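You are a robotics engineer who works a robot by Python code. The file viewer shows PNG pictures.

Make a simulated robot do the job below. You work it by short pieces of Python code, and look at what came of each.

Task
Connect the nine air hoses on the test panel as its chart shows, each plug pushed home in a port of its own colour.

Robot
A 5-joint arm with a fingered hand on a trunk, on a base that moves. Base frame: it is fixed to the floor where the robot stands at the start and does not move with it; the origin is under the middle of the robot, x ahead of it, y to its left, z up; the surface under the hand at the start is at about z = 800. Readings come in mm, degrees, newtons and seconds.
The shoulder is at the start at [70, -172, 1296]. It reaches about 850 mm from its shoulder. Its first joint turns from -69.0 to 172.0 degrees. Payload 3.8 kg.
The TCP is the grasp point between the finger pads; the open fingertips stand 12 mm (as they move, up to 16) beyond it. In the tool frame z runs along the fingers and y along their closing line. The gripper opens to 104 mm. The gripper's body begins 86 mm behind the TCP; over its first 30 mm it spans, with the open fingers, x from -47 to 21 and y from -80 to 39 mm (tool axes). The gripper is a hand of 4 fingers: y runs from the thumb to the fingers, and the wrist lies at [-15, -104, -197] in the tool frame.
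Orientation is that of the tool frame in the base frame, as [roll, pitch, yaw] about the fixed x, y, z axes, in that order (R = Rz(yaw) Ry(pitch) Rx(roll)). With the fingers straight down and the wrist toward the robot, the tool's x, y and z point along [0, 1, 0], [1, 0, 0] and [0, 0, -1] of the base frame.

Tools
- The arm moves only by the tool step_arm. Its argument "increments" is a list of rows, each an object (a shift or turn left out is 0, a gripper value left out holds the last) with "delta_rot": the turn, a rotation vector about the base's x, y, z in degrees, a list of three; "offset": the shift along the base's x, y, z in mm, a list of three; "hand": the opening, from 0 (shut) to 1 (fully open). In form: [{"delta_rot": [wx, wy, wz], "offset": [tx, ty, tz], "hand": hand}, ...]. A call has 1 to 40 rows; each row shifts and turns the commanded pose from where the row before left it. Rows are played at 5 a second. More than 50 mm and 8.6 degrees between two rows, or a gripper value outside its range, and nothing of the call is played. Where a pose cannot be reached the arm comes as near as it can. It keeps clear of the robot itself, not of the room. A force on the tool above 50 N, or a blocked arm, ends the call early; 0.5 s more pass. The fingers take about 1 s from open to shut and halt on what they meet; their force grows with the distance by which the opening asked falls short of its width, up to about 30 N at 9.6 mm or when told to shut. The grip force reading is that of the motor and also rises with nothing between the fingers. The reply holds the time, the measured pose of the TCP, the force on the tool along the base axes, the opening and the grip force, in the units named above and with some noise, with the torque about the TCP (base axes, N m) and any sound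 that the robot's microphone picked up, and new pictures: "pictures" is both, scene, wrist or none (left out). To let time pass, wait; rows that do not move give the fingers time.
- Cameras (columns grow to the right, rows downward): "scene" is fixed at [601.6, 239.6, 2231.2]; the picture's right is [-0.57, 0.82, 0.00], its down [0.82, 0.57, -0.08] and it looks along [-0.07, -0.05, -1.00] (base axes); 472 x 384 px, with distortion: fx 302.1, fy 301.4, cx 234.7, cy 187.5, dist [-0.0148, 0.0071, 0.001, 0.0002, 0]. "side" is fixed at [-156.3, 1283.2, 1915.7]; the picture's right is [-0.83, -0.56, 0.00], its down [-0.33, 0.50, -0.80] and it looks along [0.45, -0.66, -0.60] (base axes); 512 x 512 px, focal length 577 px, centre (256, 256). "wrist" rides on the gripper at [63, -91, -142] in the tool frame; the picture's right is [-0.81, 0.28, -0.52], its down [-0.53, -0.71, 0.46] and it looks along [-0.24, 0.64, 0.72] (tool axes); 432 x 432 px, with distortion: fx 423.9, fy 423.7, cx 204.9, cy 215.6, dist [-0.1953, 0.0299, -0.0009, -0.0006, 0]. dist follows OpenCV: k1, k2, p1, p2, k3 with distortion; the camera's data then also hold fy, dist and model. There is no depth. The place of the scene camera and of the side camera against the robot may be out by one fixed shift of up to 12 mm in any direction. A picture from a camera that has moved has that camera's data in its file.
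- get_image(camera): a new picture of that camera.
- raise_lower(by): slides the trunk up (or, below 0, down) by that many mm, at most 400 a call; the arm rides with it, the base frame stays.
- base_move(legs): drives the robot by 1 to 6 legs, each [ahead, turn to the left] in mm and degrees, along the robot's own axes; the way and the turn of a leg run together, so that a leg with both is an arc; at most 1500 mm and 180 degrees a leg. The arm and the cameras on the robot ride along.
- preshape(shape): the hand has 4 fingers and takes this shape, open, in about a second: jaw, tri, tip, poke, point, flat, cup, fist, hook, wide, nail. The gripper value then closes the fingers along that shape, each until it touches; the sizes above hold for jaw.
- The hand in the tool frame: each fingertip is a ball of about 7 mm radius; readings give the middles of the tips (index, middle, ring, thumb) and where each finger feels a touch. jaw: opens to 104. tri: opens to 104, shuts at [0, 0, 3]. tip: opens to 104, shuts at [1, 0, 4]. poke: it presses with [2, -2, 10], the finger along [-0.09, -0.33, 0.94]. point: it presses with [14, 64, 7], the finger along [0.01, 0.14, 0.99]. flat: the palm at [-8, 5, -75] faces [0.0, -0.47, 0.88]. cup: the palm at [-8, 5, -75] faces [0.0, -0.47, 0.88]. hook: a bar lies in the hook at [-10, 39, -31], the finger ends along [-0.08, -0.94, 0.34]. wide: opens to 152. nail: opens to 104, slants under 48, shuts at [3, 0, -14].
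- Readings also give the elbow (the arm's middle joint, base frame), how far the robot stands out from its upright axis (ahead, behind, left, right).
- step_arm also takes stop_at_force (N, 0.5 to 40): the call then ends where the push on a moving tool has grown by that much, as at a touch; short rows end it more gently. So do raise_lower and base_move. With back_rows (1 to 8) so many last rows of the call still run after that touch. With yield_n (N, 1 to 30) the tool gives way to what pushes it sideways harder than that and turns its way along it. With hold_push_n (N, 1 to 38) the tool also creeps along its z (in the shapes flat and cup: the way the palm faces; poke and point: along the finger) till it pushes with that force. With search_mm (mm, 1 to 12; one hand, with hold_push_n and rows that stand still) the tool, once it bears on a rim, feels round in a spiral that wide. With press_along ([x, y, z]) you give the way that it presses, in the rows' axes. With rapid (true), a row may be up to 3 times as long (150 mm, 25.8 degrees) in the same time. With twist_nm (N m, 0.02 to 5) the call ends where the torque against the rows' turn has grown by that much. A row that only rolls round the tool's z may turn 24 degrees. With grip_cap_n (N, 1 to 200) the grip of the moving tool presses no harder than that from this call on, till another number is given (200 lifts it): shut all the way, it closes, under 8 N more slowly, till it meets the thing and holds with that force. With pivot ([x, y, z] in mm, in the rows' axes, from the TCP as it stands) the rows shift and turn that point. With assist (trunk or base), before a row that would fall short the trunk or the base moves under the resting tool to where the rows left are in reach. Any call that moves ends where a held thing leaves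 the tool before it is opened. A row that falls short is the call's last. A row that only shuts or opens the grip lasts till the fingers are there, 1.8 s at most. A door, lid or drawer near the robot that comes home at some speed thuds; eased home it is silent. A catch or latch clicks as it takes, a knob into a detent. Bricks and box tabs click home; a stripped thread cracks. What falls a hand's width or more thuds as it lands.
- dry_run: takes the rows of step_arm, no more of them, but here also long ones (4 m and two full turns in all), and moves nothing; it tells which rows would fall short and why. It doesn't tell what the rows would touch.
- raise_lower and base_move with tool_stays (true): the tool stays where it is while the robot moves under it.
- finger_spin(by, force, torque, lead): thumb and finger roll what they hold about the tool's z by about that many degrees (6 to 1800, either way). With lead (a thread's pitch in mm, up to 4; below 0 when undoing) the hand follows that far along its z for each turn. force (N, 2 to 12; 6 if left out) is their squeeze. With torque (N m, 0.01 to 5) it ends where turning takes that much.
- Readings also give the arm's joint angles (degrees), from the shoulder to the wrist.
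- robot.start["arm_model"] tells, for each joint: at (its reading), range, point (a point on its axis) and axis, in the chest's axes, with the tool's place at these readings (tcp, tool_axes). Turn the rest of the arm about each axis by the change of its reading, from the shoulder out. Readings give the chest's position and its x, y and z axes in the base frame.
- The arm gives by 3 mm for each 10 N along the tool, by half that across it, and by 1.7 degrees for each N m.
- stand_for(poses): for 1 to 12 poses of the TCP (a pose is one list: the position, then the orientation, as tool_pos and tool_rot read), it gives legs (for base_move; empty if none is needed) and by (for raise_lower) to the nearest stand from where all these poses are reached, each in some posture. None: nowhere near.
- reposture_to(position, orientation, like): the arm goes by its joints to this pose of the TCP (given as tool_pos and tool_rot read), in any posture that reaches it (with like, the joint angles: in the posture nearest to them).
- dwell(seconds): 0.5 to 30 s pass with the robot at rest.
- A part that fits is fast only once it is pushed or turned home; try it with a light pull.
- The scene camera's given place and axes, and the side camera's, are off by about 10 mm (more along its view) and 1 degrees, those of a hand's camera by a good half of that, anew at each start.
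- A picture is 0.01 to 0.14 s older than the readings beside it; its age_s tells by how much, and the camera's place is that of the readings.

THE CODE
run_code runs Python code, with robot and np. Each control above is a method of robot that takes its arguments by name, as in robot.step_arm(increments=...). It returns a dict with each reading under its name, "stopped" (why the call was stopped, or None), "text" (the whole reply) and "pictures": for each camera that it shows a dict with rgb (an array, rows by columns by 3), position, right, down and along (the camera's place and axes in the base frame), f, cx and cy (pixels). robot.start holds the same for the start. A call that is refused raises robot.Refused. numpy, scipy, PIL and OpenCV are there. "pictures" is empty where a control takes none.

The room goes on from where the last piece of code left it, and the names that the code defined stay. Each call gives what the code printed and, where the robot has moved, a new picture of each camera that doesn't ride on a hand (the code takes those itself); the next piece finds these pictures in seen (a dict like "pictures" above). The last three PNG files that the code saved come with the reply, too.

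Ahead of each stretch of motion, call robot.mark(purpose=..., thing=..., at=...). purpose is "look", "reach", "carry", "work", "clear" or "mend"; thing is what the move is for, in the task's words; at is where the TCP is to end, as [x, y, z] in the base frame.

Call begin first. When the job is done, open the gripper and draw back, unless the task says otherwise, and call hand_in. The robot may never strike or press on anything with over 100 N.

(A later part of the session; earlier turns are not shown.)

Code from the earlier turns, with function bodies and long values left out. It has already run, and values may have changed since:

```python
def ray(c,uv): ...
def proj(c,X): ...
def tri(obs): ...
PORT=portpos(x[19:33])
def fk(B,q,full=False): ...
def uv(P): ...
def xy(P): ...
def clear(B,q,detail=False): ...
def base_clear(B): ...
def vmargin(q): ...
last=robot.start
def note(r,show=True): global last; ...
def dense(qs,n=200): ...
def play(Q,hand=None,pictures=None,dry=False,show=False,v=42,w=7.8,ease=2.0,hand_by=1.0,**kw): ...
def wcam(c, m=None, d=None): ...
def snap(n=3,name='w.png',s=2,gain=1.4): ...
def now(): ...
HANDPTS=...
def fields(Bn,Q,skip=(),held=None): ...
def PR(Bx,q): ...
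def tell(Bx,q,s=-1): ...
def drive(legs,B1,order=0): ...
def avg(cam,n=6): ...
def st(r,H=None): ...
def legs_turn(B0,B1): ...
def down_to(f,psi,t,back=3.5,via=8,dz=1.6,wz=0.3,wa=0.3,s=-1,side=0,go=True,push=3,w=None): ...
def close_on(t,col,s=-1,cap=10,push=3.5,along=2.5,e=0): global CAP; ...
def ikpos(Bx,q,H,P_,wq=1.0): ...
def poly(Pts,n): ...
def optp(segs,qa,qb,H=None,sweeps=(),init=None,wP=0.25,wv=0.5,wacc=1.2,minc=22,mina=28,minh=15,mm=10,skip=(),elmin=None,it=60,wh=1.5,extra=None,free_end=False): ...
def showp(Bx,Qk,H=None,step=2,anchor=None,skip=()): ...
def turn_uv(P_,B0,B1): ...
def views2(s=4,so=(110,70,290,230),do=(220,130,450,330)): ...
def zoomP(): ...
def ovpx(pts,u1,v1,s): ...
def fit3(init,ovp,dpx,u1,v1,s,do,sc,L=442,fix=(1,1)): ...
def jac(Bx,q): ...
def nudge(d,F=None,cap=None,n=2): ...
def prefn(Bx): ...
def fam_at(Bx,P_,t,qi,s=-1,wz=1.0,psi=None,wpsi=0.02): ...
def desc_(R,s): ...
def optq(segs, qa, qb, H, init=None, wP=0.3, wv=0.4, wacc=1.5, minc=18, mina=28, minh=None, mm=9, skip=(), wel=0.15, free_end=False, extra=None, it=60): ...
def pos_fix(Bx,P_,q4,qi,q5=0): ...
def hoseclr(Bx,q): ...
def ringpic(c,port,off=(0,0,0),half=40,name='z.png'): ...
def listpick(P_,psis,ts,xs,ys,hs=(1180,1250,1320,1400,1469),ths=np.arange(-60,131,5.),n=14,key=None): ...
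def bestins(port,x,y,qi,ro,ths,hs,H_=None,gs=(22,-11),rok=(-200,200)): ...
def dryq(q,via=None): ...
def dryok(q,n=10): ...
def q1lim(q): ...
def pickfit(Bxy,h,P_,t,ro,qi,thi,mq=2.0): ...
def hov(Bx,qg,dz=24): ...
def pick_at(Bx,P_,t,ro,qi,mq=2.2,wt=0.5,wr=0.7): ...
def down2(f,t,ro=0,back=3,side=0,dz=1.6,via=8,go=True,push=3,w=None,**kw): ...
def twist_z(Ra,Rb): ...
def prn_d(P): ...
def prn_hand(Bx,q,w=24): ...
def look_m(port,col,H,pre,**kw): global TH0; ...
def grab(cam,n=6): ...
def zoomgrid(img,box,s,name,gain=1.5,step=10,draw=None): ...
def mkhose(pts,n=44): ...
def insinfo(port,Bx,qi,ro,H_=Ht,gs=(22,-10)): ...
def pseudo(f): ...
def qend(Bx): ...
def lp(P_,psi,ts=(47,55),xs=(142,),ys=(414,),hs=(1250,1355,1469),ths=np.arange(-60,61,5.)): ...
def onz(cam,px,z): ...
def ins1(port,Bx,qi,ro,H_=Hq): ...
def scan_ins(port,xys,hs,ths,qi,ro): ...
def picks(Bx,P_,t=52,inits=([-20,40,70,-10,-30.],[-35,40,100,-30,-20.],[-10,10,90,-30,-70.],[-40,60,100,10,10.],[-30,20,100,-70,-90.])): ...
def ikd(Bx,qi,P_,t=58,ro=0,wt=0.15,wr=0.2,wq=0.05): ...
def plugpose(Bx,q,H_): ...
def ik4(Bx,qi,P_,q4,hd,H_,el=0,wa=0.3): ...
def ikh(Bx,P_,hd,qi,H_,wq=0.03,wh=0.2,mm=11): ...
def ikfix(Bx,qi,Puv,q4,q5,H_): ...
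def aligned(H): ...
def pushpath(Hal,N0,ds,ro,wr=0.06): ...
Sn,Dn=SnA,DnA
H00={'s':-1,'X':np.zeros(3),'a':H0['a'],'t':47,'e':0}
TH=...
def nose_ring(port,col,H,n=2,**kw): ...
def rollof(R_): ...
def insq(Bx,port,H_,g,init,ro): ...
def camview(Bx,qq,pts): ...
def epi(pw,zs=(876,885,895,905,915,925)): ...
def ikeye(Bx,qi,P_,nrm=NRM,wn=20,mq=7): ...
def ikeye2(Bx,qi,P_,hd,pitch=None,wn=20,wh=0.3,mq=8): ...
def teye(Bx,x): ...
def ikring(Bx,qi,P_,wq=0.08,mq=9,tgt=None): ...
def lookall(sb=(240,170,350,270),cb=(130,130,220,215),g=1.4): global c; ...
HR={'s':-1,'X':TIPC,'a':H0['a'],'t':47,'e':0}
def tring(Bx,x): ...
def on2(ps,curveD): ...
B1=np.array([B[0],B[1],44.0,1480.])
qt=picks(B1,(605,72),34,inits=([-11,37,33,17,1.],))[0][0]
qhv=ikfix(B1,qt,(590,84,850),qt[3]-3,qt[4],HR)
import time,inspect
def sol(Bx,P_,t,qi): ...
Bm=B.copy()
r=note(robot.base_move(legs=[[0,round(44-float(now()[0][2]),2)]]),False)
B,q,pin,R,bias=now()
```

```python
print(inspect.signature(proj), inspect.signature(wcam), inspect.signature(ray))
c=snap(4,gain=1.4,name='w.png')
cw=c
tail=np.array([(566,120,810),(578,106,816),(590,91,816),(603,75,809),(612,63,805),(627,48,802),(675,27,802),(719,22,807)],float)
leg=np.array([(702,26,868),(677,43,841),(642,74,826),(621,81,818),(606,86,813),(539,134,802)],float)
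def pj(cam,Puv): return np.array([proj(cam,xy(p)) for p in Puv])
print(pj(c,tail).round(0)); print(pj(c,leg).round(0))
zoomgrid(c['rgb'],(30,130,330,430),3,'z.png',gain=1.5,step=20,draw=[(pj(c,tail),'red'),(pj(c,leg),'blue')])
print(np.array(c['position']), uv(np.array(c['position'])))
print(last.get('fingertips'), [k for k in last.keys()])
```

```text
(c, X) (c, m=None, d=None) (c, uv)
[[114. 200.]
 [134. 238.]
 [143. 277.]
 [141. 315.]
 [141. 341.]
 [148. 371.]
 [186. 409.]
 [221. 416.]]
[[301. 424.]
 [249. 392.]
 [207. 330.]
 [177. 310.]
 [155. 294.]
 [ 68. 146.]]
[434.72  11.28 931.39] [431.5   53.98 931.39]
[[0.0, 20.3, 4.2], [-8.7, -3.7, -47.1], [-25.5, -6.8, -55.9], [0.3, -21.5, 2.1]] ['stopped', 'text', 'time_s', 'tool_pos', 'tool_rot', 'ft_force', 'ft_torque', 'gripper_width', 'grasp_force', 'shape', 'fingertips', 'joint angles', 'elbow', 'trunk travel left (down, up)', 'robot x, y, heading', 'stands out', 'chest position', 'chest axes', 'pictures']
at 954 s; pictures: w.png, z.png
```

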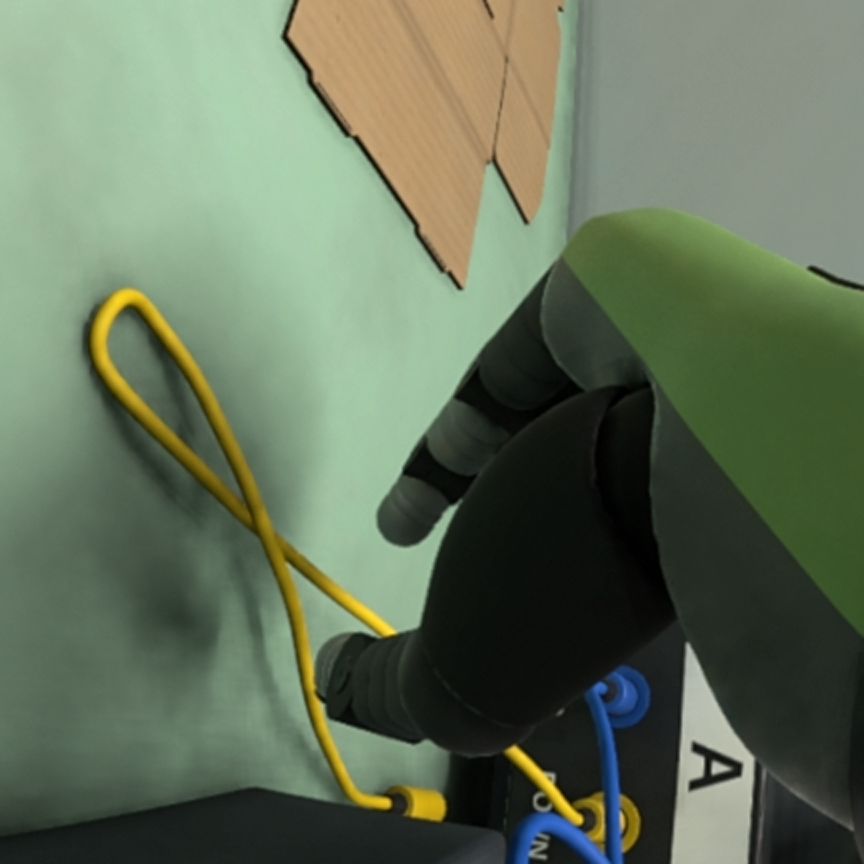

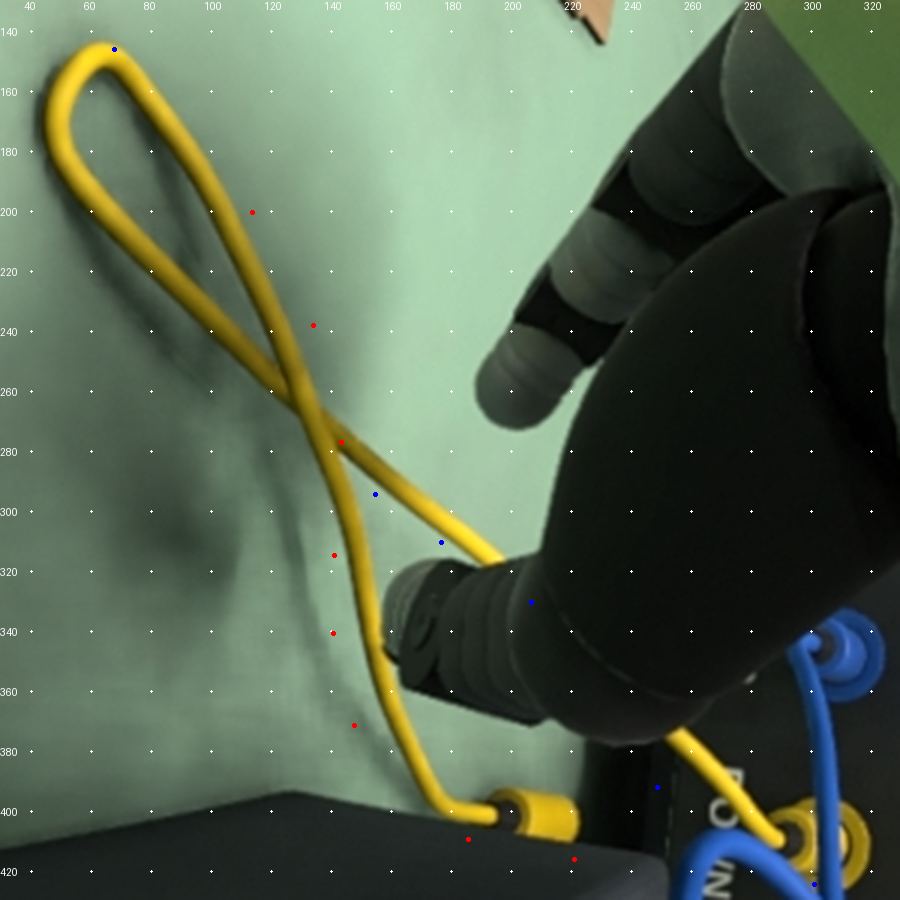

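```python
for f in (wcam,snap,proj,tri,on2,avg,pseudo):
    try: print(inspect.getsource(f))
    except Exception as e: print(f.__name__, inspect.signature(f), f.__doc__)
cw=wcam(c)
for k in ('Ay','Ab'):
    print(k,uv(PORT[k]).round(1),np.round(proj(c,PORT[k]),1),np.round(proj(cw,PORT[k]),1))
print(c.keys(), cw.keys())
```

```text
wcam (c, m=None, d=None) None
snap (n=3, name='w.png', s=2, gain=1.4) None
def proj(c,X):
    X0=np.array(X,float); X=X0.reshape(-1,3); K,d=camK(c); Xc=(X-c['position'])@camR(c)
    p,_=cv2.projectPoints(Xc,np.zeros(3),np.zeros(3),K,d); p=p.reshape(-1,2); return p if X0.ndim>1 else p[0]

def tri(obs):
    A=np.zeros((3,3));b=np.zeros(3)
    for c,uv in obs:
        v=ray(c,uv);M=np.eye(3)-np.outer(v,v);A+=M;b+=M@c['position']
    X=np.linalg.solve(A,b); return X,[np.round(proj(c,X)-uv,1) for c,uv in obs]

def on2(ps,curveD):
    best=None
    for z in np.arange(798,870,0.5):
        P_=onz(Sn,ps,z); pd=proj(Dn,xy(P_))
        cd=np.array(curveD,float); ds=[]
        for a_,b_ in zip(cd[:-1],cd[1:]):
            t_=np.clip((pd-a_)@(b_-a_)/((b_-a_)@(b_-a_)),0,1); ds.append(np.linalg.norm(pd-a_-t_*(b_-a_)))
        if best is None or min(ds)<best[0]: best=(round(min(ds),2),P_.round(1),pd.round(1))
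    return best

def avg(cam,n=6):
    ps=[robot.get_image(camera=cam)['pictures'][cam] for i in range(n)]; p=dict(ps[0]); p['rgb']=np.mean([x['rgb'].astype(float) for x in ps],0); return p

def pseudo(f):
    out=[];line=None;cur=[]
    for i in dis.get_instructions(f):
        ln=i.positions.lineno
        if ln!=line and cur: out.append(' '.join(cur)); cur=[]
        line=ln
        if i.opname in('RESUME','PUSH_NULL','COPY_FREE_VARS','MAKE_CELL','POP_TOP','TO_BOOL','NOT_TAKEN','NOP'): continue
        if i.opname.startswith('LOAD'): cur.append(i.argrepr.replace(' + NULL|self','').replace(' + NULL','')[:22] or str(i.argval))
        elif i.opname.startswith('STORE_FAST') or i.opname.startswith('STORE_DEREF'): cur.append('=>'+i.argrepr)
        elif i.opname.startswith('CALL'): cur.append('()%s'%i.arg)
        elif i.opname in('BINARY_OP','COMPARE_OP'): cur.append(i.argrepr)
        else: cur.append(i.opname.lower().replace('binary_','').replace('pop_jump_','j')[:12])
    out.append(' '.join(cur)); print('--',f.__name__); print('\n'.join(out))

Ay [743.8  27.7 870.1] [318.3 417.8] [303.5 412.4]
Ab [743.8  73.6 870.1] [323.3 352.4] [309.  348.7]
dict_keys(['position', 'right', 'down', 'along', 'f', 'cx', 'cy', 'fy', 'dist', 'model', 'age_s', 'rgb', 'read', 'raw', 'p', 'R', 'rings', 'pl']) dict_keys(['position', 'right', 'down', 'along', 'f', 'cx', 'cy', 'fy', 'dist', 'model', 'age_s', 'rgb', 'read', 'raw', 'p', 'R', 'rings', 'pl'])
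at 954 s; pictures: none, as the robot has not moved
```

```python
from scipy.ndimage import map_coordinates
from scipy.interpolate import splprep,splev
img=cw['rgb'].astype(float)
def yel(img): 
    s=img.sum(2)+30; return (img[...,0]-img[...,2])/s
Y=yel(img)
def trace(pts,n=30,half=9):
    tck,_=splprep(np.array(pts,float).T,s=0,k=min(3,len(pts)-1)); u=np.linspace(0,1,n); P=np.array(splev(u,tck)).T; T=np.array(splev(u,tck,der=1)).T; T/=np.linalg.norm(T,axis=1)[:,None]
    out=[]
    for p,t in zip(P,T):
        nn=np.array([-t[1],t[0]]); s=np.arange(-half,half+.01,.1)
        prof=np.mean([map_coordinates(img[...,2],[(p+t*k)[1]+s*nn[1],(p+t*k)[0]+s*nn[0]],order=1) for k in (-2,-1,0,1,2)],0)
        lo=prof.min(); i0=np.argmin(np.convolve(prof,np.ones(40)/40,'same')[25:-25])+25
        hl=(np.median(prof[:12])+lo)/2; hr=(np.median(prof[-12:])+lo)/2
        a=i0
        while a>0 and prof[a]<hl: a-=1
        b=i0
        while b<len(s)-1 and prof[b]<hr: b+=1
        out.append((p+nn*(s[a]+s[b])/2,s[b]-s[a],nn))
    return out
tl=trace([(72,153),(92,180),(108,208),(122,240),(135,272),(145,297),(151,325),(156,350),(165,374),(176,396)],26)
lg=trace([(53,186),(80,216),(105,243),(150,283),(170,298),(190,313)],14)
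def depthw(cw,px,w,nn,D=3.7):
    r1=ray(cw,px-nn*w/2); r2=ray(cw,px+nn*w/2); ang=np.arccos(r1@r2); d=D/2/np.sin(ang/2); return uv(np.array(cw['position'])+ray(cw,px)*d)
for nm,T_ in (('tail',tl),('leg',lg)):
    print(nm)
    for px,w,nn in T_: print(px.round(1),round(w,2),depthw(cw,px,w,nn).round(0),'| z802',onz(cw,px,802).round(0)[:2],'z810',onz(cw,px,810).round(0)[:2],'z818',onz(cw,px,818).round(0)[:2])
zoomgrid(cw['rgb'],(30,130,330,430),3,'z.png',gain=1.5,step=20,draw=[(pj(cw,tail),'red'),(pj(cw,leg),'blue'),([t[0] for t in tl+lg],'white')])
```

```text
tail
[ 71.  153.8] 8.4 [542. 132. 809.] | z802 [548. 136.] z810 [541. 131.] z818 [534. 127.]
[ 77.4 162.3] 8.3 [547. 130. 809.] | z802 [553. 134.] z810 [546. 130.] z818 [539. 125.]
[ 83.7 170.8] 8.3 [550. 127. 811.] | z802 [558. 133.] z810 [551. 128.] z818 [544. 123.]
[ 90.3 179.2] 7.5 [566. 132. 800.] | z802 [564. 131.] z810 [556. 126.] z818 [548. 122.]
[ 96.3 188. ] 7.3 [573. 131. 798.] | z802 [569. 128.] z810 [561. 124.] z818 [553. 120.]
[101.4 197.3] 7.5 [572. 125. 804.] | z802 [574. 126.] z810 [566. 121.] z818 [558. 117.]
[106.2 206.8] 7.9 [568. 117. 812.] | z802 [579. 122.] z810 [571. 118.] z818 [562. 115.]
[110.9 216.4] 7.8 [573. 114. 812.] | z802 [584. 119.] z810 [575. 115.] z818 [566. 112.]
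[115.4 226. ] 7.5 [581. 113. 809.] | z802 [589. 116.] z810 [580. 112.] z818 [571. 109.]
[120.1 235.6] 7.6 [582. 108. 812.] | z802 [594. 112.] z810 [585. 109.] z818 [576. 105.]
[124.5 245.3] 6.9 [601. 109. 801.] | z802 [599. 108.] z810 [590. 105.] z818 [580. 102.]
[127.9 255.4] 7.4 [592. 101. 812.] | z802 [604. 104.] z810 [594. 101.] z818 [584.  98.]
[131.5 265.5] 9.0 [565.  88. 837.] | z802 [609. 100.] z810 [598.  97.] z818 [588.  94.]
[137.6 274.5] 11.8 [534.  77. 864.] | z802 [616.  97.] z810 [605.  94.] z818 [594.  92.]
[137.7 286. ] 2.9 [864. 140. 618.] | z802 [618.  90.] z810 [607.  88.] z818 [596.  86.]
[143.6 295.1] 7.6 [597.  82. 822.] | z802 [625.  87.] z810 [613.  85.] z818 [602.  83.]
[146.6 305.2] 7.3 [606.  78. 818.] | z802 [629.  82.] z810 [618.  80.] z818 [606.  78.]
[148.8 315.6] 7.1 [613.  74. 816.] | z802 [633.  76.] z810 [621.  75.] z818 [610.  74.]
[150.3 326.2] 6.3 [639.  71. 800.] | z802 [636.  71.] z810 [625.  70.] z818 [613.  69.]
[151.6 336.9] 5.1 [691.  68. 767.] | z802 [639.  65.] z810 [627.  64.] z818 [615.  63.]
[153.  347.6] 3.4 [827.  65. 681.] | z802 [643.  59.] z810 [630.  59.] z818 [618.  58.]
[155.7 358.1] 3.3 [844.  54. 675.] | z802 [647.  53.] z810 [635.  53.] z818 [622.  53.]
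[160.9 367.7] 6.3 [648.  48. 806.] | z802 [655.  48.] z810 [642.  48.] z818 [629.  48.]
[165.2 377.5] 5.8 [670.  42. 796.] | z802 [661.  42.] z810 [648.  43.] z818 [635.  43.]
[169.6 387.3] 5.9 [669.  36. 802.] | z802 [668.  36.] z810 [655.  37.] z818 [641.  38.]
[175.3 396.4] 7.0 [633.  34. 827.] | z802 [677.  31.] z810 [663.  32.] z818 [649.  33.]
leg
[ 52.2 186.8] 9.1 [534. 112. 812.] | z802 [542. 117.] z810 [536. 113.] z818 [530. 110.]
[ 61.4 197.8] 8.5 [546. 113. 806.] | z802 [549. 115.] z810 [542. 111.] z818 [536. 107.]
[ 71.4 208.2] 7.8 [561. 115. 797.] | z802 [557. 112.] z810 [549. 109.] z818 [542. 106.]
[ 81.5 218.5] 7.2 [577. 116. 789.] | z802 [564. 110.] z810 [557. 107.] z818 [549. 104.]
[ 92.5 228. ] 8.8 [554. 101. 821.] | z802 [573. 109.] z810 [565. 106.] z818 [557. 102.]
[102.2 238.6] 8.3 [565. 101. 817.] | z802 [581. 106.] z810 [573. 103.] z818 [564. 100.]
[112.8 248.4] 8.1 [573.  98. 818.] | z802 [591. 104.] z810 [581. 101.] z818 [572.  98.]
[123.7 257.8] 9.2 [559.  90. 836.] | z802 [601. 102.] z810 [591.  99.] z818 [581.  96.]
[133.4 268.4] 9.4 [559.  86. 842.] | z802 [611.  99.] z810 [600.  96.] z818 [590.  94.]
[145.1 276.9] 6.3 [629.  98. 798.] | z802 [623.  97.] z810 [612.  95.] z818 [601.  92.]
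[155.8 286.6] 7.2 [608.  89. 821.] | z802 [635.  94.] z810 [624.  92.] z818 [612.  89.]
[166.9 295.8] 7.3 [610.  85. 827.] | z802 [649.  92.] z810 [636.  89.] z818 [624.  87.]
[178.3 304.6] 7.2 [616.  81. 831.] | z802 [664.  89.] z810 [651.  87.] z818 [637.  85.]
[190.4 312.4] 4.0 [774.  99. 750.] | z802 [681.  87.] z810 [667.  85.] z818 [653.  83.]
at 954 s; pictures: z.png
```

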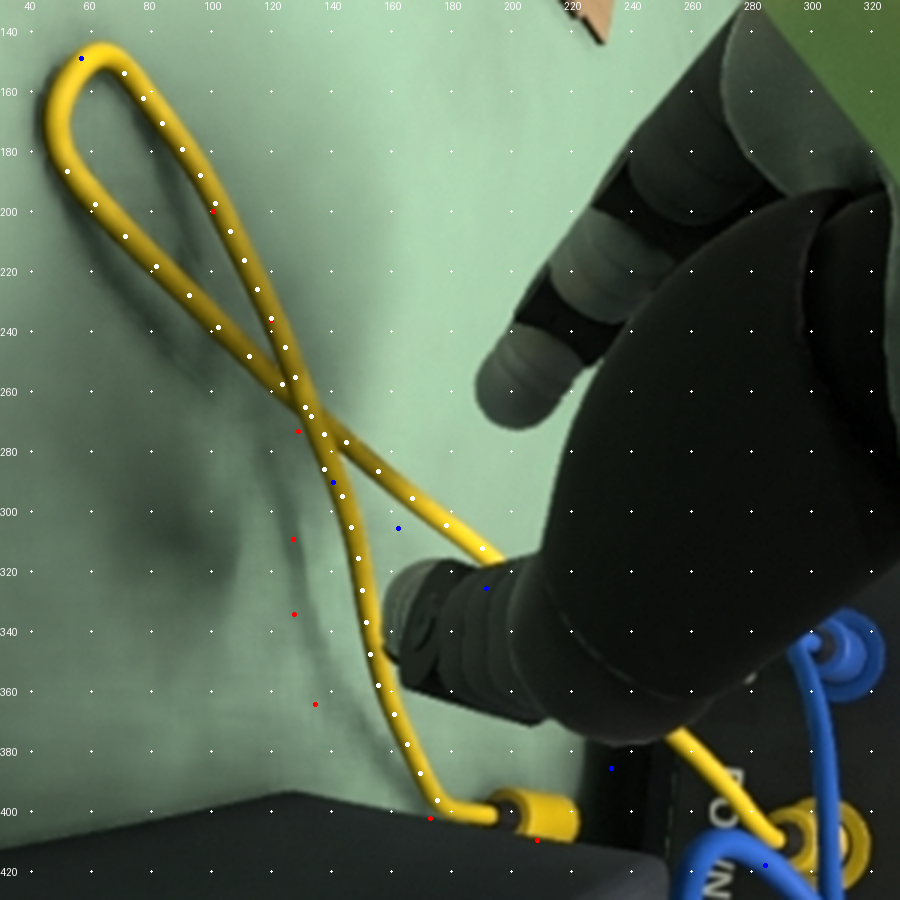

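```python
Sn['rgb']=avg('scene',10)['rgb']
S=Sn['rgb']; Ys=(S[...,0]-S[...,2])
zoomgrid(S,(168,172,204,200),24,'sc.png',gain=1.4,step=2)
for x in range(182,195):
    col=Ys[180:194,x]; print(x,np.round(col).astype(int))
```

```text
182 [-11 -10 -10 -11  -7   4  15  13   5  10  25  24   7  -6]
183 [-6 -4 -5 -4  3 18 28 20 10 18 33 30 12 -2]
184 [-5 -4 -4 -1 10 26 31 17  8 20 35 29 10 -2]
185 [-5 -4 -3  3 18 32 28 12  6 21 36 27  7 -3]
186 [-5 -4 -2  7 25 34 22  6  5 24 39 26  5 -4]
187 [-5 -4  0 12 29 32 15  2  6 27 40 25  4 -5]
188 [-4 -4  1 16 32 27  9  0 10 30 38 21  2 -6]
189 [-5 -4  2 19 33 23  6  3 16 34 32 14 -1 -6]
190 [-5 -4  3 21 34 22  6  8 24 34 24  6 -4 -6]
191 [-4 -4  3 22 35 23  9 15 29 30 15  0 -6 -7]
192 [-4 -4  3 22 36 26 15 22 31 23  7 -3 -6 -7]
193 [-4 -3  3 20 35 28 22 27 27 14  1 -5 -6 -6]
194 [-3 -3  2 16 28 25 21 24 19  6 -2 -6 -6 -6]
at 954 s; pictures: sc.png
```

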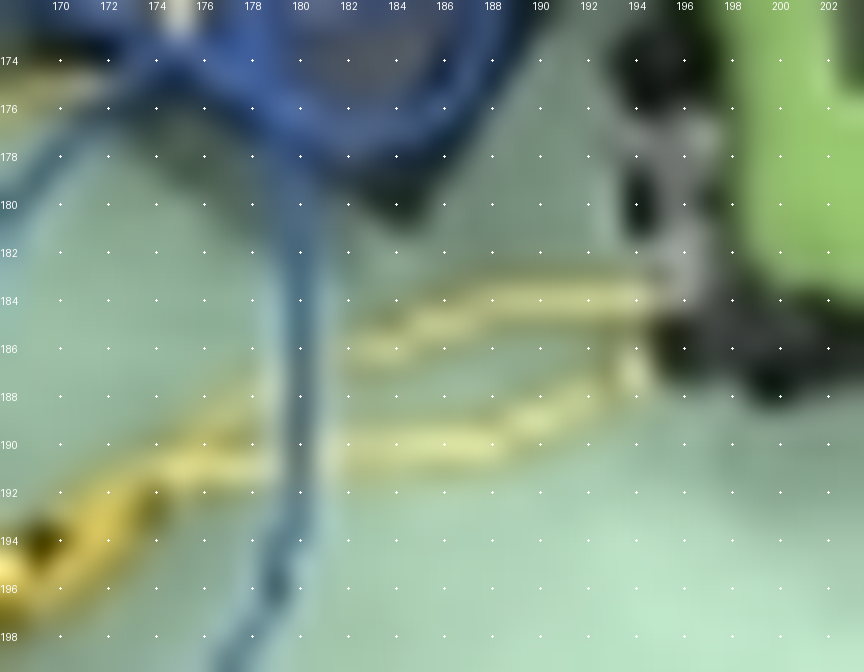

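```python
tS=np.array([(178,188.2),(182,186.4),(184,185.6),(186,184.8),(188,184.2),(190,184.0),(193,184.0),(197,184.0),(200,184.0)])
lS=np.array([(182,190.4),(185,190.1),(188,189.7),(190,189.0),(192,188.0),(194,186.9),(197,185.3),(200,184)])
def onS(px,curve):
    best=None
    for z in np.arange(798,850,0.25):
        P_=onz(cw,px,z); pd=proj(Sn,xy(P_)); ds=[]
        for a_,b_ in zip(curve[:-1],curve[1:]):
            t_=np.clip((pd-a_)@(b_-a_)/((b_-a_)@(b_-a_)),0,1); ds.append(np.linalg.norm(pd-a_-t_*(b_-a_)))
        if best is None or min(ds)<best[0]: best=(round(min(ds),2),P_.round(1),pd.round(1))
    return best
for px in [(131.5,265.5),(139,282),(143.6,295),(146.6,305),(148.8,315.6),(150.5,326),(152.5,337),(154.5,347.6),(157,358),(161,367.7),(165.2,377.5)]: print('tail',px,onS(px,tS))
for px in [(145,277.5),(155.8,286.6),(166.9,295.8),(178.3,304.6),(190,313)]: print('leg',px,onS(px,lS))
# check scene offset locally with the printer's corner and the apex
print('apex',onz(cw,(62,148),802).round(1),onz(Sn,(212.5,180.5),802).round(1))
print('printer bottom corner', onz(cw,(127,393),800).round(1), onz(Sn,(184.3,181),800).round(1))
```

```text
tail (131.5, 265.5) (np.float64(0.03), array([588.2,  94.5, 818. ]), array([199.8, 184. ]))
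tail (139, 282) (np.float64(0.02), array([594.5,  87.8, 819.5]), array([197.8, 184. ]))
tail (143.6, 295) (np.float64(0.02), array([599.1,  82.4, 820.2]), array([196.2, 184. ]))
tail (146.6, 305) (np.float64(0.01), array([603.1,  78.1, 820.2]), array([195., 184.]))
tail (148.8, 315.6) (np.float64(0.03), array([607.3,  73.4, 819.8]), array([193.7, 184. ]))
tail (150.5, 326) (np.float64(0.03), array([611.4,  68.7, 819. ]), array([192.3, 184. ]))
tail (152.5, 337) (np.float64(0.02), array([615.5,  63.5, 818.5]), array([190.9, 184. ]))
tail (154.5, 347.6) (np.float64(0.02), array([620.5,  58.4, 817.5]), array([189.4, 184.1]))
tail (157, 358) (np.float64(0.01), array([626. ,  53.2, 816.5]), array([187.8, 184.3]))
tail (161, 367.7) (np.float64(0.0), array([633.5,  48.3, 815.2]), array([186. , 184.8]))
tail (165.2, 377.5) (np.float64(0.01), array([643.1,  43.1, 813. ]), array([183.9, 185.6]))
leg (145, 277.5) (np.float64(0.02), array([597.8,  91. , 820.2]), array([197.8, 185. ]))
leg (155.8, 286.6) (np.float64(0.02), array([605.2,  88.1, 822.5]), array([196.2, 185.7]))
leg (166.9, 295.8) (np.float64(0.02), array([613.7,  85.3, 824.5]), array([194.5, 186.7]))
leg (178.3, 304.6) (np.float64(0.0), array([622.3,  82.4, 827. ]), array([192.7, 187.6]))
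leg (190, 313) (np.float64(0.0), array([630.8,  79.5, 830. ]), array([191. , 188.5]))
apex [541.8 136.  802. ] [536.6 126.3 802. ]
printer bottom corner [626.9  31.8 800. ] [626.   27.5 800. ]
at 954 s; pictures: none, as the robot has not moved
```

```python
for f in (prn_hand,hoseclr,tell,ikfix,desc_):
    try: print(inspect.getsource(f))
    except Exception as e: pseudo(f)
print(HR['X'],H00['X'])
```

```text
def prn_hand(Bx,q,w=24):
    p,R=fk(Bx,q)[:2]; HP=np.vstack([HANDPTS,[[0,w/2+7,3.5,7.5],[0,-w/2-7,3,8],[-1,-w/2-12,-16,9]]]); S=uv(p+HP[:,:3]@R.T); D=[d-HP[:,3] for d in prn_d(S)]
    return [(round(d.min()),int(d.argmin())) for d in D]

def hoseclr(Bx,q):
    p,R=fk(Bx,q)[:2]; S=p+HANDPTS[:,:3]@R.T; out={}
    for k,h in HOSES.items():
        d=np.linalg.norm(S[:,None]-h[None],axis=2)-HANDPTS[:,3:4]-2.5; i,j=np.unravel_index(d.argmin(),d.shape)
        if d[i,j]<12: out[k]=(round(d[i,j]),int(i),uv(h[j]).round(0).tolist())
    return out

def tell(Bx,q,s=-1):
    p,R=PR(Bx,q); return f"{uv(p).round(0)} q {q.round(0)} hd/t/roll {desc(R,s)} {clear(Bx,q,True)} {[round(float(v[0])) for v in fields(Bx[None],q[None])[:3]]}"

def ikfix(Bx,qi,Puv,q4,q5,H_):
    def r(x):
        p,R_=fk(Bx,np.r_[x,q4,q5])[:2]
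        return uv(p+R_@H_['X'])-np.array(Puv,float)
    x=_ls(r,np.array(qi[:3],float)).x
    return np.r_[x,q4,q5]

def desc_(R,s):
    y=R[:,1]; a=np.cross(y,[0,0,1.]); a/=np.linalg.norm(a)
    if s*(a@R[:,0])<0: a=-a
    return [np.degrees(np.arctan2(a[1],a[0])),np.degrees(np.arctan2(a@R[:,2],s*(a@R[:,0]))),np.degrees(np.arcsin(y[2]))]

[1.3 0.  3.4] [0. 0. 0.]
at 954 s; pictures: none, as the robot has not moved
```

```python
def poly(P,n=12):
    P=np.array(P,float); return np.vstack([np.linspace(a,b,n,endpoint=False) for a,b in zip(P[:-1],P[1:])]+[P[-1:]])
TAIL=poly([(542,135,803),(560,124,810),(576,111,813),(591,96,816),(598,88,817),(606,79,817.5),(615,69,816),(624,59,815),(637,48,812),(648,43,810),(675,31,803)])
LEG=poly([(540,118,803),(570,104,811),(592,96,813),(601,92,817),(617,86,821.5),(635,80,827),(677,43,841),(702,26,868)])
def fingers(Bx,q,w):
    p,R=fk(Bx,q)[:2]
    idx=poly([[0,w/2+7,3.8],[0,w/2+17,-18],[0,w/2+24,-45]],8); th=poly([[0,-w/2-8,2.3],[-1,-w/2-13,-16],[-2,-w/2-24,-40]],8)
    return uv(p+idx@R.T),uv(p+th@R.T)
def dmin(A,Bp): return np.linalg.norm(A[:,None]-Bp[None],axis=2).min()
B,q,pin,R,bias=now()
for Pt in [(615,69,816),(620,63.5,815.5),(625,58,815)]:
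    for t in (34,40,46,52):
        for ro in (0,-12):
            qq=pick_at(B,np.array(Pt,float),t,ro,qt); d=desc_(PR(B,qq)[1],-1); I,T_=fingers(B,qq,12)
            print(Pt,t,ro,qq.round(0),np.round(d,0),'prn',prn_hand(B,qq,12),'idx-leg %.1f'%(dmin(I,LEG)-9.5),'th-tail %.1f idx-tail %.1f'%(dmin(T_,TAIL)-9.5,dmin(I,TAIL)-9),hoseclr(B,qq))
```

```text
(615, 69, 816) 34 0 [-11.  37.  37.  11.   5.] [-42.  34.   0.] prn [(19, 9), (59, 8), (47, 9)] idx-leg -9.1 th-tail 4.3 idx-tail 3.9 {'y4': (9, 10, [582.0, 35.0, 844.0])}
(615, 69, 816) 34 -12 [ -7.  37.  46. -21.  10.] [-60.  34. -12.] prn [(24, 19), (89, 9), (76, 9)] idx-leg -5.5 th-tail 4.4 idx-tail 3.8 {}
(615, 69, 816) 40 0 [-9. 36. 30. 22. -7.] [-33.  40.  -0.] prn [(13, 9), (48, 8), (38, 8)] idx-leg -8.8 th-tail 3.8 idx-tail 3.4 {'y4': (5, 10, [582.0, 35.0, 844.0])}
(615, 69, 816) 40 -12 [-11.  37.  45.  -4.  -7.] [-39.  40. -12.] prn [(20, 19), (73, 9), (59, 9)] idx-leg -5.5 th-tail 4.3 idx-tail 3.8 {}
(615, 69, 816) 46 0 [ -3.  35.  17.  35. -17.] [-27.  46.  -0.] prn [(10, 9), (40, 8), (28, 8)] idx-leg -8.6 th-tail 3.4 idx-tail 2.9 {'y4': (3, 10, [578.0, 35.0, 844.0])}
(615, 69, 816) 46 -12 [-12.  36.  39.  11. -20.] [-27.  46. -12.] prn [(19, 19), (57, 6), (47, 9)] idx-leg -6.7 th-tail 3.5 idx-tail 3.0 {'y4': (9, 10, [582.0, 35.0, 844.0])}
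(615, 69, 816) 52 0 [  1.  34.   9.  40. -22.] [-26.  49.  -1.] prn [(11, 9), (40, 8), (27, 8)] idx-leg -9.2 th-tail 3.3 idx-tail 2.8 {'y4': (3, 10, [578.0, 35.0, 844.0])}
(615, 69, 816) 52 -12 [ -8.  35.  28.  25. -30.] [-20.  52. -12.] prn [(14, 9), (39, 6), (35, 8)] idx-leg -7.8 th-tail 2.9 idx-tail 2.1 {'y4': (5, 10, [582.0, 35.0, 844.0])}
(620, 63.5, 815.5) 34 0 [-10.  37.  35.  11.   5.] [-44.  34.  -0.] prn [(14, 10), (57, 8), (47, 9)] idx-leg -7.9 th-tail 4.4 idx-tail 3.9 {'b3': (12, 3, [574.0, 33.0, 916.0]), 'y4': (4, 10, [587.0, 34.0, 845.0])}
(620, 63.5, 815.5) 34 -12 [ -5.  37.  43. -21.  10.] [-62.  34. -12.] prn [(18, 19), (89, 9), (76, 9)] idx-leg -6.0 th-tail 4.3 idx-tail 3.8 {}
(620, 63.5, 815.5) 40 0 [-7. 36. 27. 23. -6.] [-35.  40.  -0.] prn [(9, 9), (46, 8), (36, 8)] idx-leg -7.7 th-tail 3.9 idx-tail 3.5 {'b3': (11, 3, [567.0, 32.0, 911.0]), 'y4': (0, 10, [587.0, 34.0, 845.0])}
(620, 63.5, 815.5) 40 -12 [-10.  37.  42.  -4.  -6.] [-41.  40. -12.] prn [(15, 19), (72, 9), (59, 9)] idx-leg -6.6 th-tail 4.4 idx-tail 3.9 {'y4': (11, 10, [587.0, 34.0, 845.0])}
(620, 63.5, 815.5) 46 0 [  1.  34.  10.  37. -17.] [-30.  46.   0.] prn [(7, 9), (39, 8), (28, 8)] idx-leg -7.8 th-tail 3.6 idx-tail 3.2 {'y4': (-1, 10, [582.0, 35.0, 844.0])}
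(620, 63.5, 815.5) 46 -12 [-10.  36.  36.  11. -19.] [-28.  46. -12.] prn [(13, 19), (54, 6), (47, 9)] idx-leg -7.8 th-tail 3.6 idx-tail 3.2 {'y4': (5, 10, [587.0, 34.0, 845.0])}
(620, 63.5, 815.5) 52 0 [  2.  34.   9.  37. -21.] [-29.  48.  -2.] prn [(7, 9), (40, 8), (28, 8)] idx-leg -7.7 th-tail 3.5 idx-tail 3.1 {'y4': (-1, 10, [582.0, 35.0, 844.0])}
(620, 63.5, 815.5) 52 -12 [ -6.  35.  25.  25. -30.] [-21.  52. -12.] prn [(10, 9), (36, 6), (33, 8)] idx-leg -8.2 th-tail 3.0 idx-tail 2.4 {'y4': (0, 10, [587.0, 34.0, 845.0])}
(625, 58, 815) 34 0 [-8. 37. 32. 12.  5.] [-45.  34.   0.] prn [(9, 19), (55, 8), (46, 8)] idx-leg -6.4 th-tail 4.7 idx-tail 3.9 {'b3': (7, 3, [577.0, 33.0, 918.0]), 'y4': (0, 10, [591.0, 34.0, 846.0])}
(625, 58, 815) 34 -12 [ -3.  37.  39. -20.  11.] [-64.  34. -12.] prn [(13, 19), (88, 9), (77, 9)] idx-leg -5.5 th-tail 4.2 idx-tail 2.9 {}
(625, 58, 815) 40 0 [-5. 36. 23. 24. -6.] [-37.  40.   0.] prn [(4, 9), (44, 8), (34, 8)] idx-leg -6.1 th-tail 4.6 idx-tail 3.7 {'b3': (6, 3, [570.0, 33.0, 914.0]), 'y4': (-4, 10, [591.0, 34.0, 846.0])}
(625, 58, 815) 40 -12 [-8. 37. 39. -4. -6.] [-43.  40. -12.] prn [(9, 19), (71, 9), (59, 9)] idx-leg -6.9 th-tail 4.7 idx-tail 3.8 {'y4': (7, 10, [591.0, 34.0, 846.0])}
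(625, 58, 815) 46 0 [  2.  35.   9.  34. -15.] [-33.  45.  -1.] prn [(4, 9), (40, 8), (28, 8)] idx-leg -6.5 th-tail 4.5 idx-tail 3.5 {'b3': (8, 3, [563.0, 32.0, 909.0]), 'y4': (-4, 10, [587.0, 34.0, 845.0])}
(625, 58, 815) 46 -12 [ -8.  36.  33.  12. -19.] [-30.  46. -12.] prn [(7, 19), (51, 6), (45, 8)] idx-leg -8.1 th-tail 4.6 idx-tail 3.3 {'y4': (0, 10, [591.0, 34.0, 846.0])}
(625, 58, 815) 52 0 [  2.  35.   9.  34. -19.] [-31.  47.  -3.] prn [(4, 9), (40, 8), (28, 8)] idx-leg -7.0 th-tail 4.5 idx-tail 3.3 {'b3': (10, 3, [563.0, 32.0, 909.0]), 'y4': (-4, 10, [587.0, 34.0, 845.0])}
(625, 58, 815) 52 -12 [ -4.  35.  20.  26. -30.] [-23.  52. -12.] prn [(5, 10), (34, 6), (31, 8)] idx-leg -9.0 th-tail 4.2 idx-tail 2.7 {'y4': (-4, 10, [591.0, 34.0, 846.0])}
at 954 s; pictures: none, as the robot has not moved
```

```python
B,q,pin,R,bias=now(); bu=uv(bias)-uv(np.zeros(3))
Pt=np.array([618.5,65,816.])
qg=pick_at(B,Pt-bu,38,-10,qt); d=desc_(PR(B,qg)[1],-1)
qv=pick_at(B,Pt+[-6,6,16]-bu,37.5,-8,qg)
print(tell(B,qv)); print(tell(B,qg),prn_hand(B,qg,13))
Q=dense([q,qv,qg],100)
print(min(min(x[0] for x in prn_hand(B,qq,20)) for qq in Q[::5]))
robot.mark(purpose='mend',thing=TH,at=[round(float(x)) for x in xy(Pt)])
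r=play(Q,v=20,hand=14/104,hand_by=0.6); print(r['stopped'],r['ft_force'],r['gripper_width'],r.get('touch'))
B,q,pin,R,bias=now(); print(tell(B,q),uv(pin+bias))
c=snap(4,gain=1.6,name='w.png'); cw=wcam(c)
zoomgrid(cw['rgb'],(100,220,260,380),6,'z.png',gain=2.0,step=10)
```

```text
[613.  70. 832.] q [-16.  39.  51.  -4.   1.] hd/t/roll [-40.3  37.5  -8. ] {'table_hand': 40, 'printer_hand': 19} [15, 97, 13]
[619.  64. 816.] q [-10.  37.  43.  -5.  -2.] hd/t/roll [-44.2  38.  -10. ] {'table_hand': 23, 'printer_hand': 17} [5, 84, 12] [(15, 19), (72, 9), (59, 9)]
15
None [0.2, 0.2, 0.7] 13.2 None
[620.  66. 817.] q [-10.  37.  43.  -4.  -2.] hd/t/roll [-43.9  38.   -9.8] {'table_hand': 24, 'printer_hand': 18} [6, 85, 14] [618.84  65.8  817.52]
at 955 s; pictures: scene, side, w.png, z.png
```

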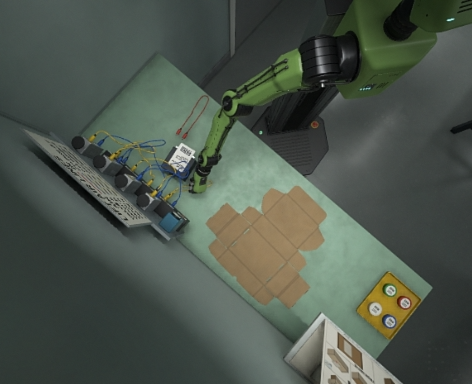

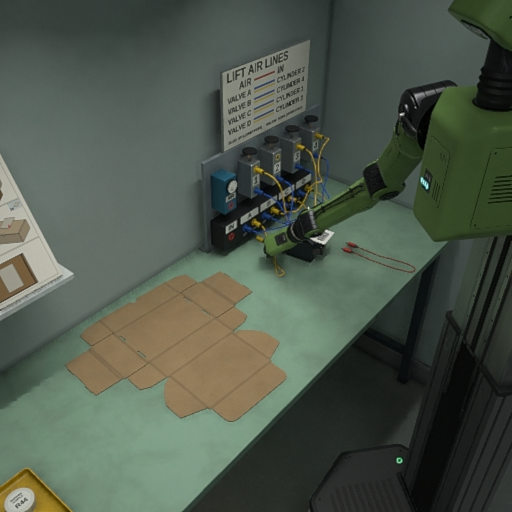

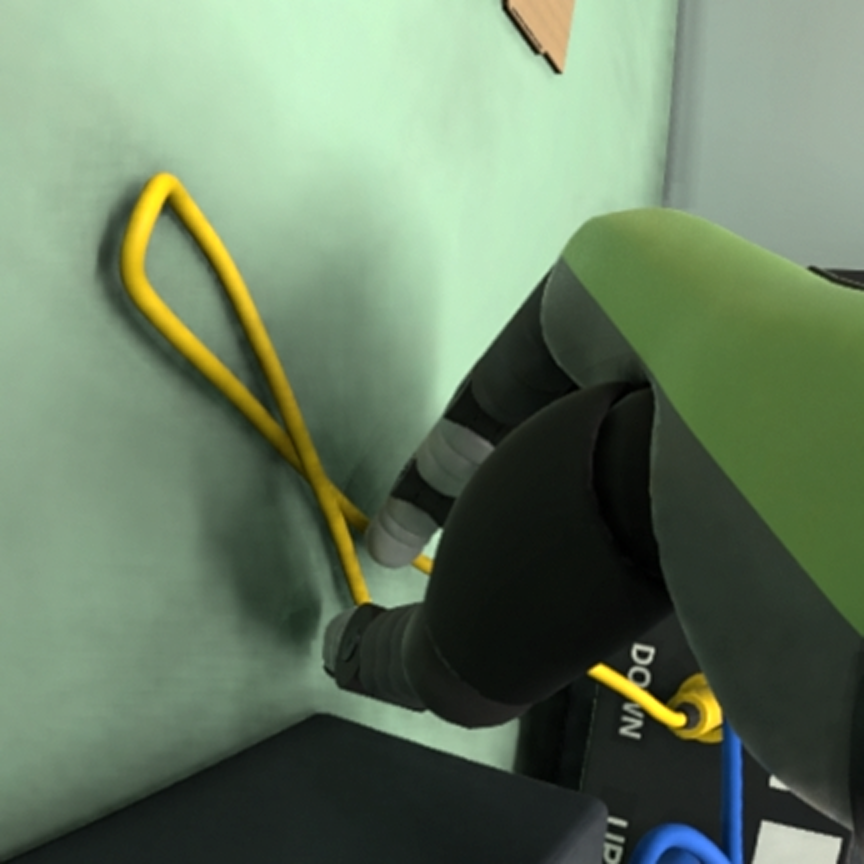

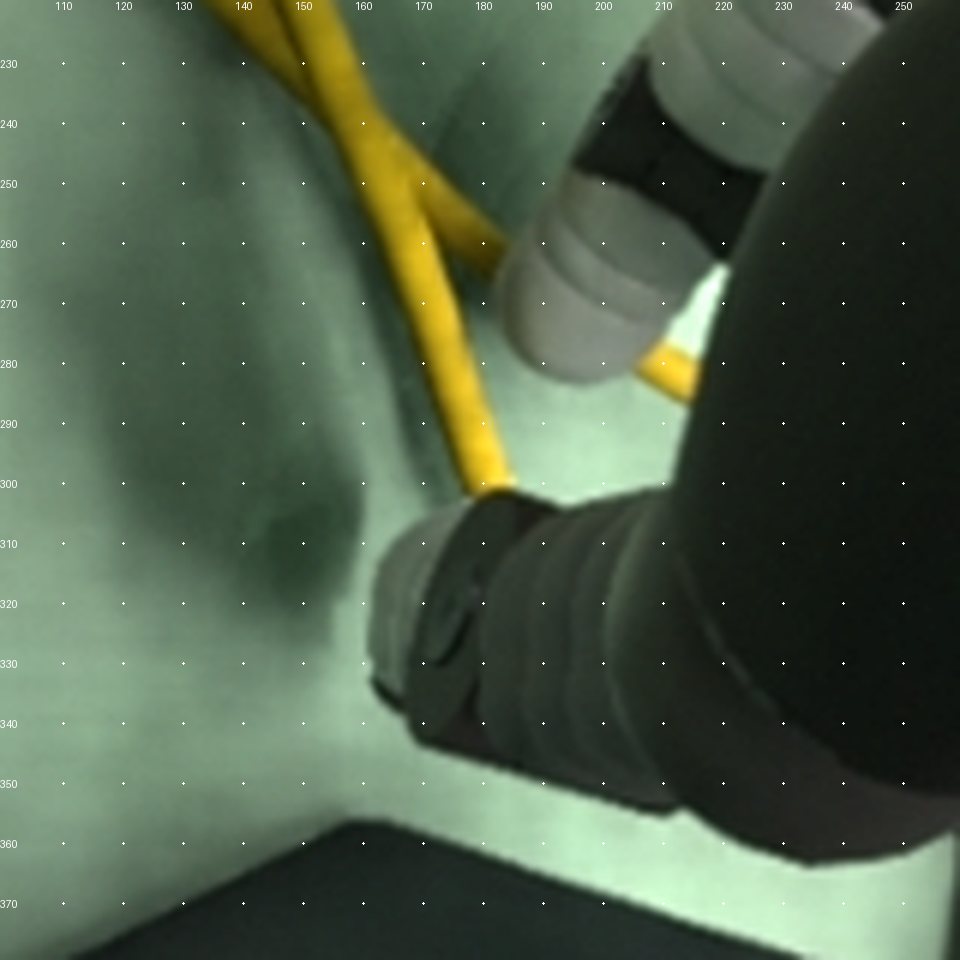

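```python
img=cw['rgb'].astype(float)
tl=trace([(100,108),(120,150),(140,195),(158,238),(169,265),(175,282),(180,296)],14)
for px,w,nn in tl: print(px.round(1),round(w,2),depthw(cw,px,w,nn).round(0),'| z803',onz(cw,px,803).round(0)[:2],'z807',onz(cw,px,807).round(0)[:2],'z811',onz(cw,px,811).round(0)[:2])
p,R=cw['p'],cw['R']
tips=np.array(last['fingertips']); print(tips)
for tp in (tips[0],tips[3]): print(uv(p+R@tp).round(1),proj(cw,p+R@tp).round(1))
print('mid',uv(p+R@HR['X']).round(1),proj(cw,p+R@HR['X']))
for px in [(176,258),(212,281)]: print('leg',[onz(cw,px,z).round(0) for z in (804,808,812,816)])
for px in [(160,257),(165,277),(170,295)]: print('shadow',onz(cw,px,800).round(1))
print(uv(np.array(cw['position'])))
```

```text
[ 97.5 109.2] 7.5 [600. 146. 761.] | z803 [563. 132.] z807 [560. 131.] z811 [556. 130.]
[105.  123.1] 10.4 [564. 127. 808.] | z803 [568. 128.] z807 [564. 127.] z811 [561. 126.]
[112.5 136.9] 10.4 [566. 123. 810.] | z803 [573. 124.] z807 [569. 123.] z811 [565. 122.]
[119.4 151. ] 10.1 [572. 119. 809.] | z803 [578. 120.] z807 [574. 119.] z811 [570. 118.]
[126.1 165.2] 9.8 [578. 114. 808.] | z803 [583. 115.] z807 [579. 115.] z811 [574. 114.]
[132.6 179.6] 9.2 [588. 111. 803.] | z803 [588. 111.] z807 [584. 110.] z811 [579. 109.]
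[139.  193.9] 9.1 [591. 105. 805.] | z803 [593. 106.] z807 [589. 105.] z811 [584. 105.]
[145.3 208.3] 8.8 [598. 100. 804.] | z803 [599. 100.] z807 [594. 100.] z811 [589. 100.]
[150.7 223.1] 8.6 [603.  94. 803.] | z803 [604.  94.] z807 [599.  94.] z811 [594.  94.]
[156.5 237.7] 9.2 [596.  89. 813.] | z803 [609.  88.] z807 [604.  88.] z811 [599.  89.]
[161.8 252.5] 7.1 [638.  80. 785.] | z803 [614.  82.] z807 [609.  82.] z811 [604.  83.]
[165.5 267.8] 2.5 [969.  34. 547.] | z803 [619.  75.] z807 [613.  76.] z811 [608.  76.]
[173.8 281.5] 8.2 [618.  70. 809.] | z803 [627.  68.] z807 [621.  69.] z811 [616.  70.]
[178.9 296.4] 8.0 [623.  63. 810.] | z803 [633.  61.] z807 [627.  62.] z811 [621.  63.]
[[  0.7  14.1   4.2]
 [ -8.7  -3.7 -47.1]
 [-24.5  -6.4 -54.9]
 [  0.4 -15.2   3. ]]
[627.8  76.2 814.4] [196.7 269.1]
[609.6  54.1 820.6] [178.6 322.9]
mid [618.4  66.  817.1] [187.31 292.81]
leg [array([625.,  80., 804.]), array([619.,  80., 808.]), array([613.,  81., 812.]), array([608.,  81., 816.])]
leg [array([662.,  68., 804.]), array([655.,  69., 808.]), array([648.,  70., 812.]), array([641.,  71., 816.])]
shadow [617.6  79.4 800. ]
shadow [623.7  70.  800. ]
shadow [629.8  61.  800. ]
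[460.32  93.25 918.8 ]
at 955 s; pictures: none, as the robot has not moved
```

```python
B,q,pin,R,bias=now(); bu=uv(bias)-uv(np.zeros(3))
for Pt in [(622,62.5,809),(620,65,809)]:
    for t,ro in ((34,0),(34,-3),(32,0),(36,-3),(30,0),(30,3)):
        qq=pick_at(B,np.array(Pt)-bu,t,ro,q); d=desc_(PR(B,qq)[1],-1)
        print(Pt,qq.round(0),np.round(d,0),prn_hand(B,qq,13),clear(B,qq,True),[round(float(v[0])) for v in fields(B[None],qq[None])[:3]])
print(HANDPTS.round(0))
print('corner',onz(cw,(160,356),800).round(1),'top corner',onz(cw,(300,405),874).round(1))
```

```text
(622, 62.5, 809) [-6. 36. 29. 13.  4.] [-46.  34.  -0.] [(14, 19), (55, 8), (44, 8)] {'table_hand': 22, 'printer_hand': 7, 'label_hand': 56} [1, 65, 4]
(622, 62.5, 809) [-7. 37. 33.  6.  5.] [-48.  34.  -3.] [(14, 19), (64, 8), (53, 8)] {'table_hand': 20, 'printer_hand': 12} [0, 70, 7]
(622, 62.5, 809) [-6. 37. 31.  9.  8.] [-49.  32.  -0.] [(14, 19), (59, 8), (48, 8)] {'table_hand': 22, 'printer_hand': 9} [1, 67, 6]
(622, 62.5, 809) [-6. 36. 31. 10.  0.] [-44.  36.  -3.] [(13, 19), (60, 8), (48, 8)] {'table_hand': 20, 'printer_hand': 9} [0, 67, 5]
(622, 62.5, 809) [-6. 37. 33.  6. 12.] [-53.  30.   0.] [(15, 19), (63, 8), (52, 8)] {'table_hand': 23, 'printer_hand': 11} [1, 70, 7]
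(622, 62.5, 809) [-5. 37. 27. 14. 11.] [-51.  30.   3.] [(13, 9), (53, 8), (43, 8)] {'table_hand': 24, 'printer_hand': 6, 'label_hand': 55} [0, 65, 3]
(620, 65, 809) [-6. 36. 30. 13.  4.] [-45.  34.   0.] [(16, 9), (56, 8), (45, 8)] {'table_hand': 22, 'printer_hand': 8, 'label_hand': 57} [1, 65, 6]
(620, 65, 809) [-7. 37. 34.  5.  4.] [-47.  34.  -3.] [(17, 19), (65, 8), (54, 8)] {'table_hand': 20, 'printer_hand': 14} [0, 71, 9]
(620, 65, 809) [-7. 37. 32.  9.  8.] [-49.  32.  -0.] [(17, 19), (60, 8), (49, 8)] {'table_hand': 22, 'printer_hand': 10} [1, 68, 7]
(620, 65, 809) [-7. 36. 32.  9.  0.] [-43.  36.  -3.] [(16, 19), (61, 8), (49, 8)] {'table_hand': 20, 'printer_hand': 11} [0, 68, 7]
(620, 65, 809) [-7. 37. 34.  6. 12.] [-53.  30.  -0.] [(17, 19), (64, 8), (53, 8)] {'table_hand': 23, 'printer_hand': 13} [1, 71, 9]
(620, 65, 809) [-6. 37. 29. 14. 11.] [-50.  30.   3.] [(15, 9), (54, 8), (43, 8)] {'table_hand': 24, 'printer_hand': 7, 'label_hand': 55} [0, 65, 5]
[[   8.    0. -100.   16.]
 [ -32.    0. -100.   16.]
 [   8.  -45. -120.   18.]
 [ -32.  -45. -120.   18.]
 [   8.   22.  -85.   16.]
 [ -32.   22.  -85.   16.]
 [  63.  -91. -142.   20.]
 [  30.  -80. -148.   10.]
 [ -15.  -60. -140.   36.]
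 [  -5.  -42.  -75.   18.]
 [  -2.  -30.  -35.   11.]
 [   7.   34.  -55.   10.]
 [   4.   26.  -25.    9.]
 [ -10.   10.  -34.    9.]
 [ -27.    8.  -40.    9.]
 [ -29.   24.  -36.    9.]
 [ -11.   26.  -32.    9.]
 [ -30.   30.  -60.   11.]]
corner [628.5  30.4 800. ] top corner [623.3  30.7 874. ]
at 955 s; pictures: none, as the robot has not moved
```

```python
qg=pick_at(B,np.array([621.5,63,810])-bu,34,-2,q)
r=play(dense([q,qg],60),v=10); print(r['stopped'],r['ft_force'],r['gripper_width'],r.get('touch'))
r=note(robot.step_arm(increments=[{}]*4,hold_push_n=2.5,press_along=[0,0,-1]),False); st(r)
def tipsnow():
    global c,cw
    c=snap(4,gain=1.6,name='w.png'); cw=wcam(c)
    p,R=cw['p'],cw['R']; tips=np.array(last['fingertips'])
    for tp in (tips[0],tips[3]): print(uv(p+R@tp).round(1),proj(cw,p+R@tp).round(1))
    print('mid',uv(p+R@HR['X']).round(1),proj(cw,p+R@HR['X']))
    zoomgrid(cw['rgb'],(110,220,270,380),6,'z.png',gain=2.2,step=10)
tipsnow()
```

```text
None [-1.9, 1.7, 5.1] 12.9 None
t 957.6 F [-0.6, 0.1, 2.5] w 14.3 gf 0.1 tips [-1.0, 14.8, 3.6] [0.4, -15.2, 3.0] touch None z 811.2 None
[632.6  72.6 811.7] [200.8 269.2]
[611.7  51.1 812.5] [178.6 322.9]
mid [621.3  62.8 811.1] [187.31 292.81]
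at 958 s; pictures: scene, side, w.png, z.png
```

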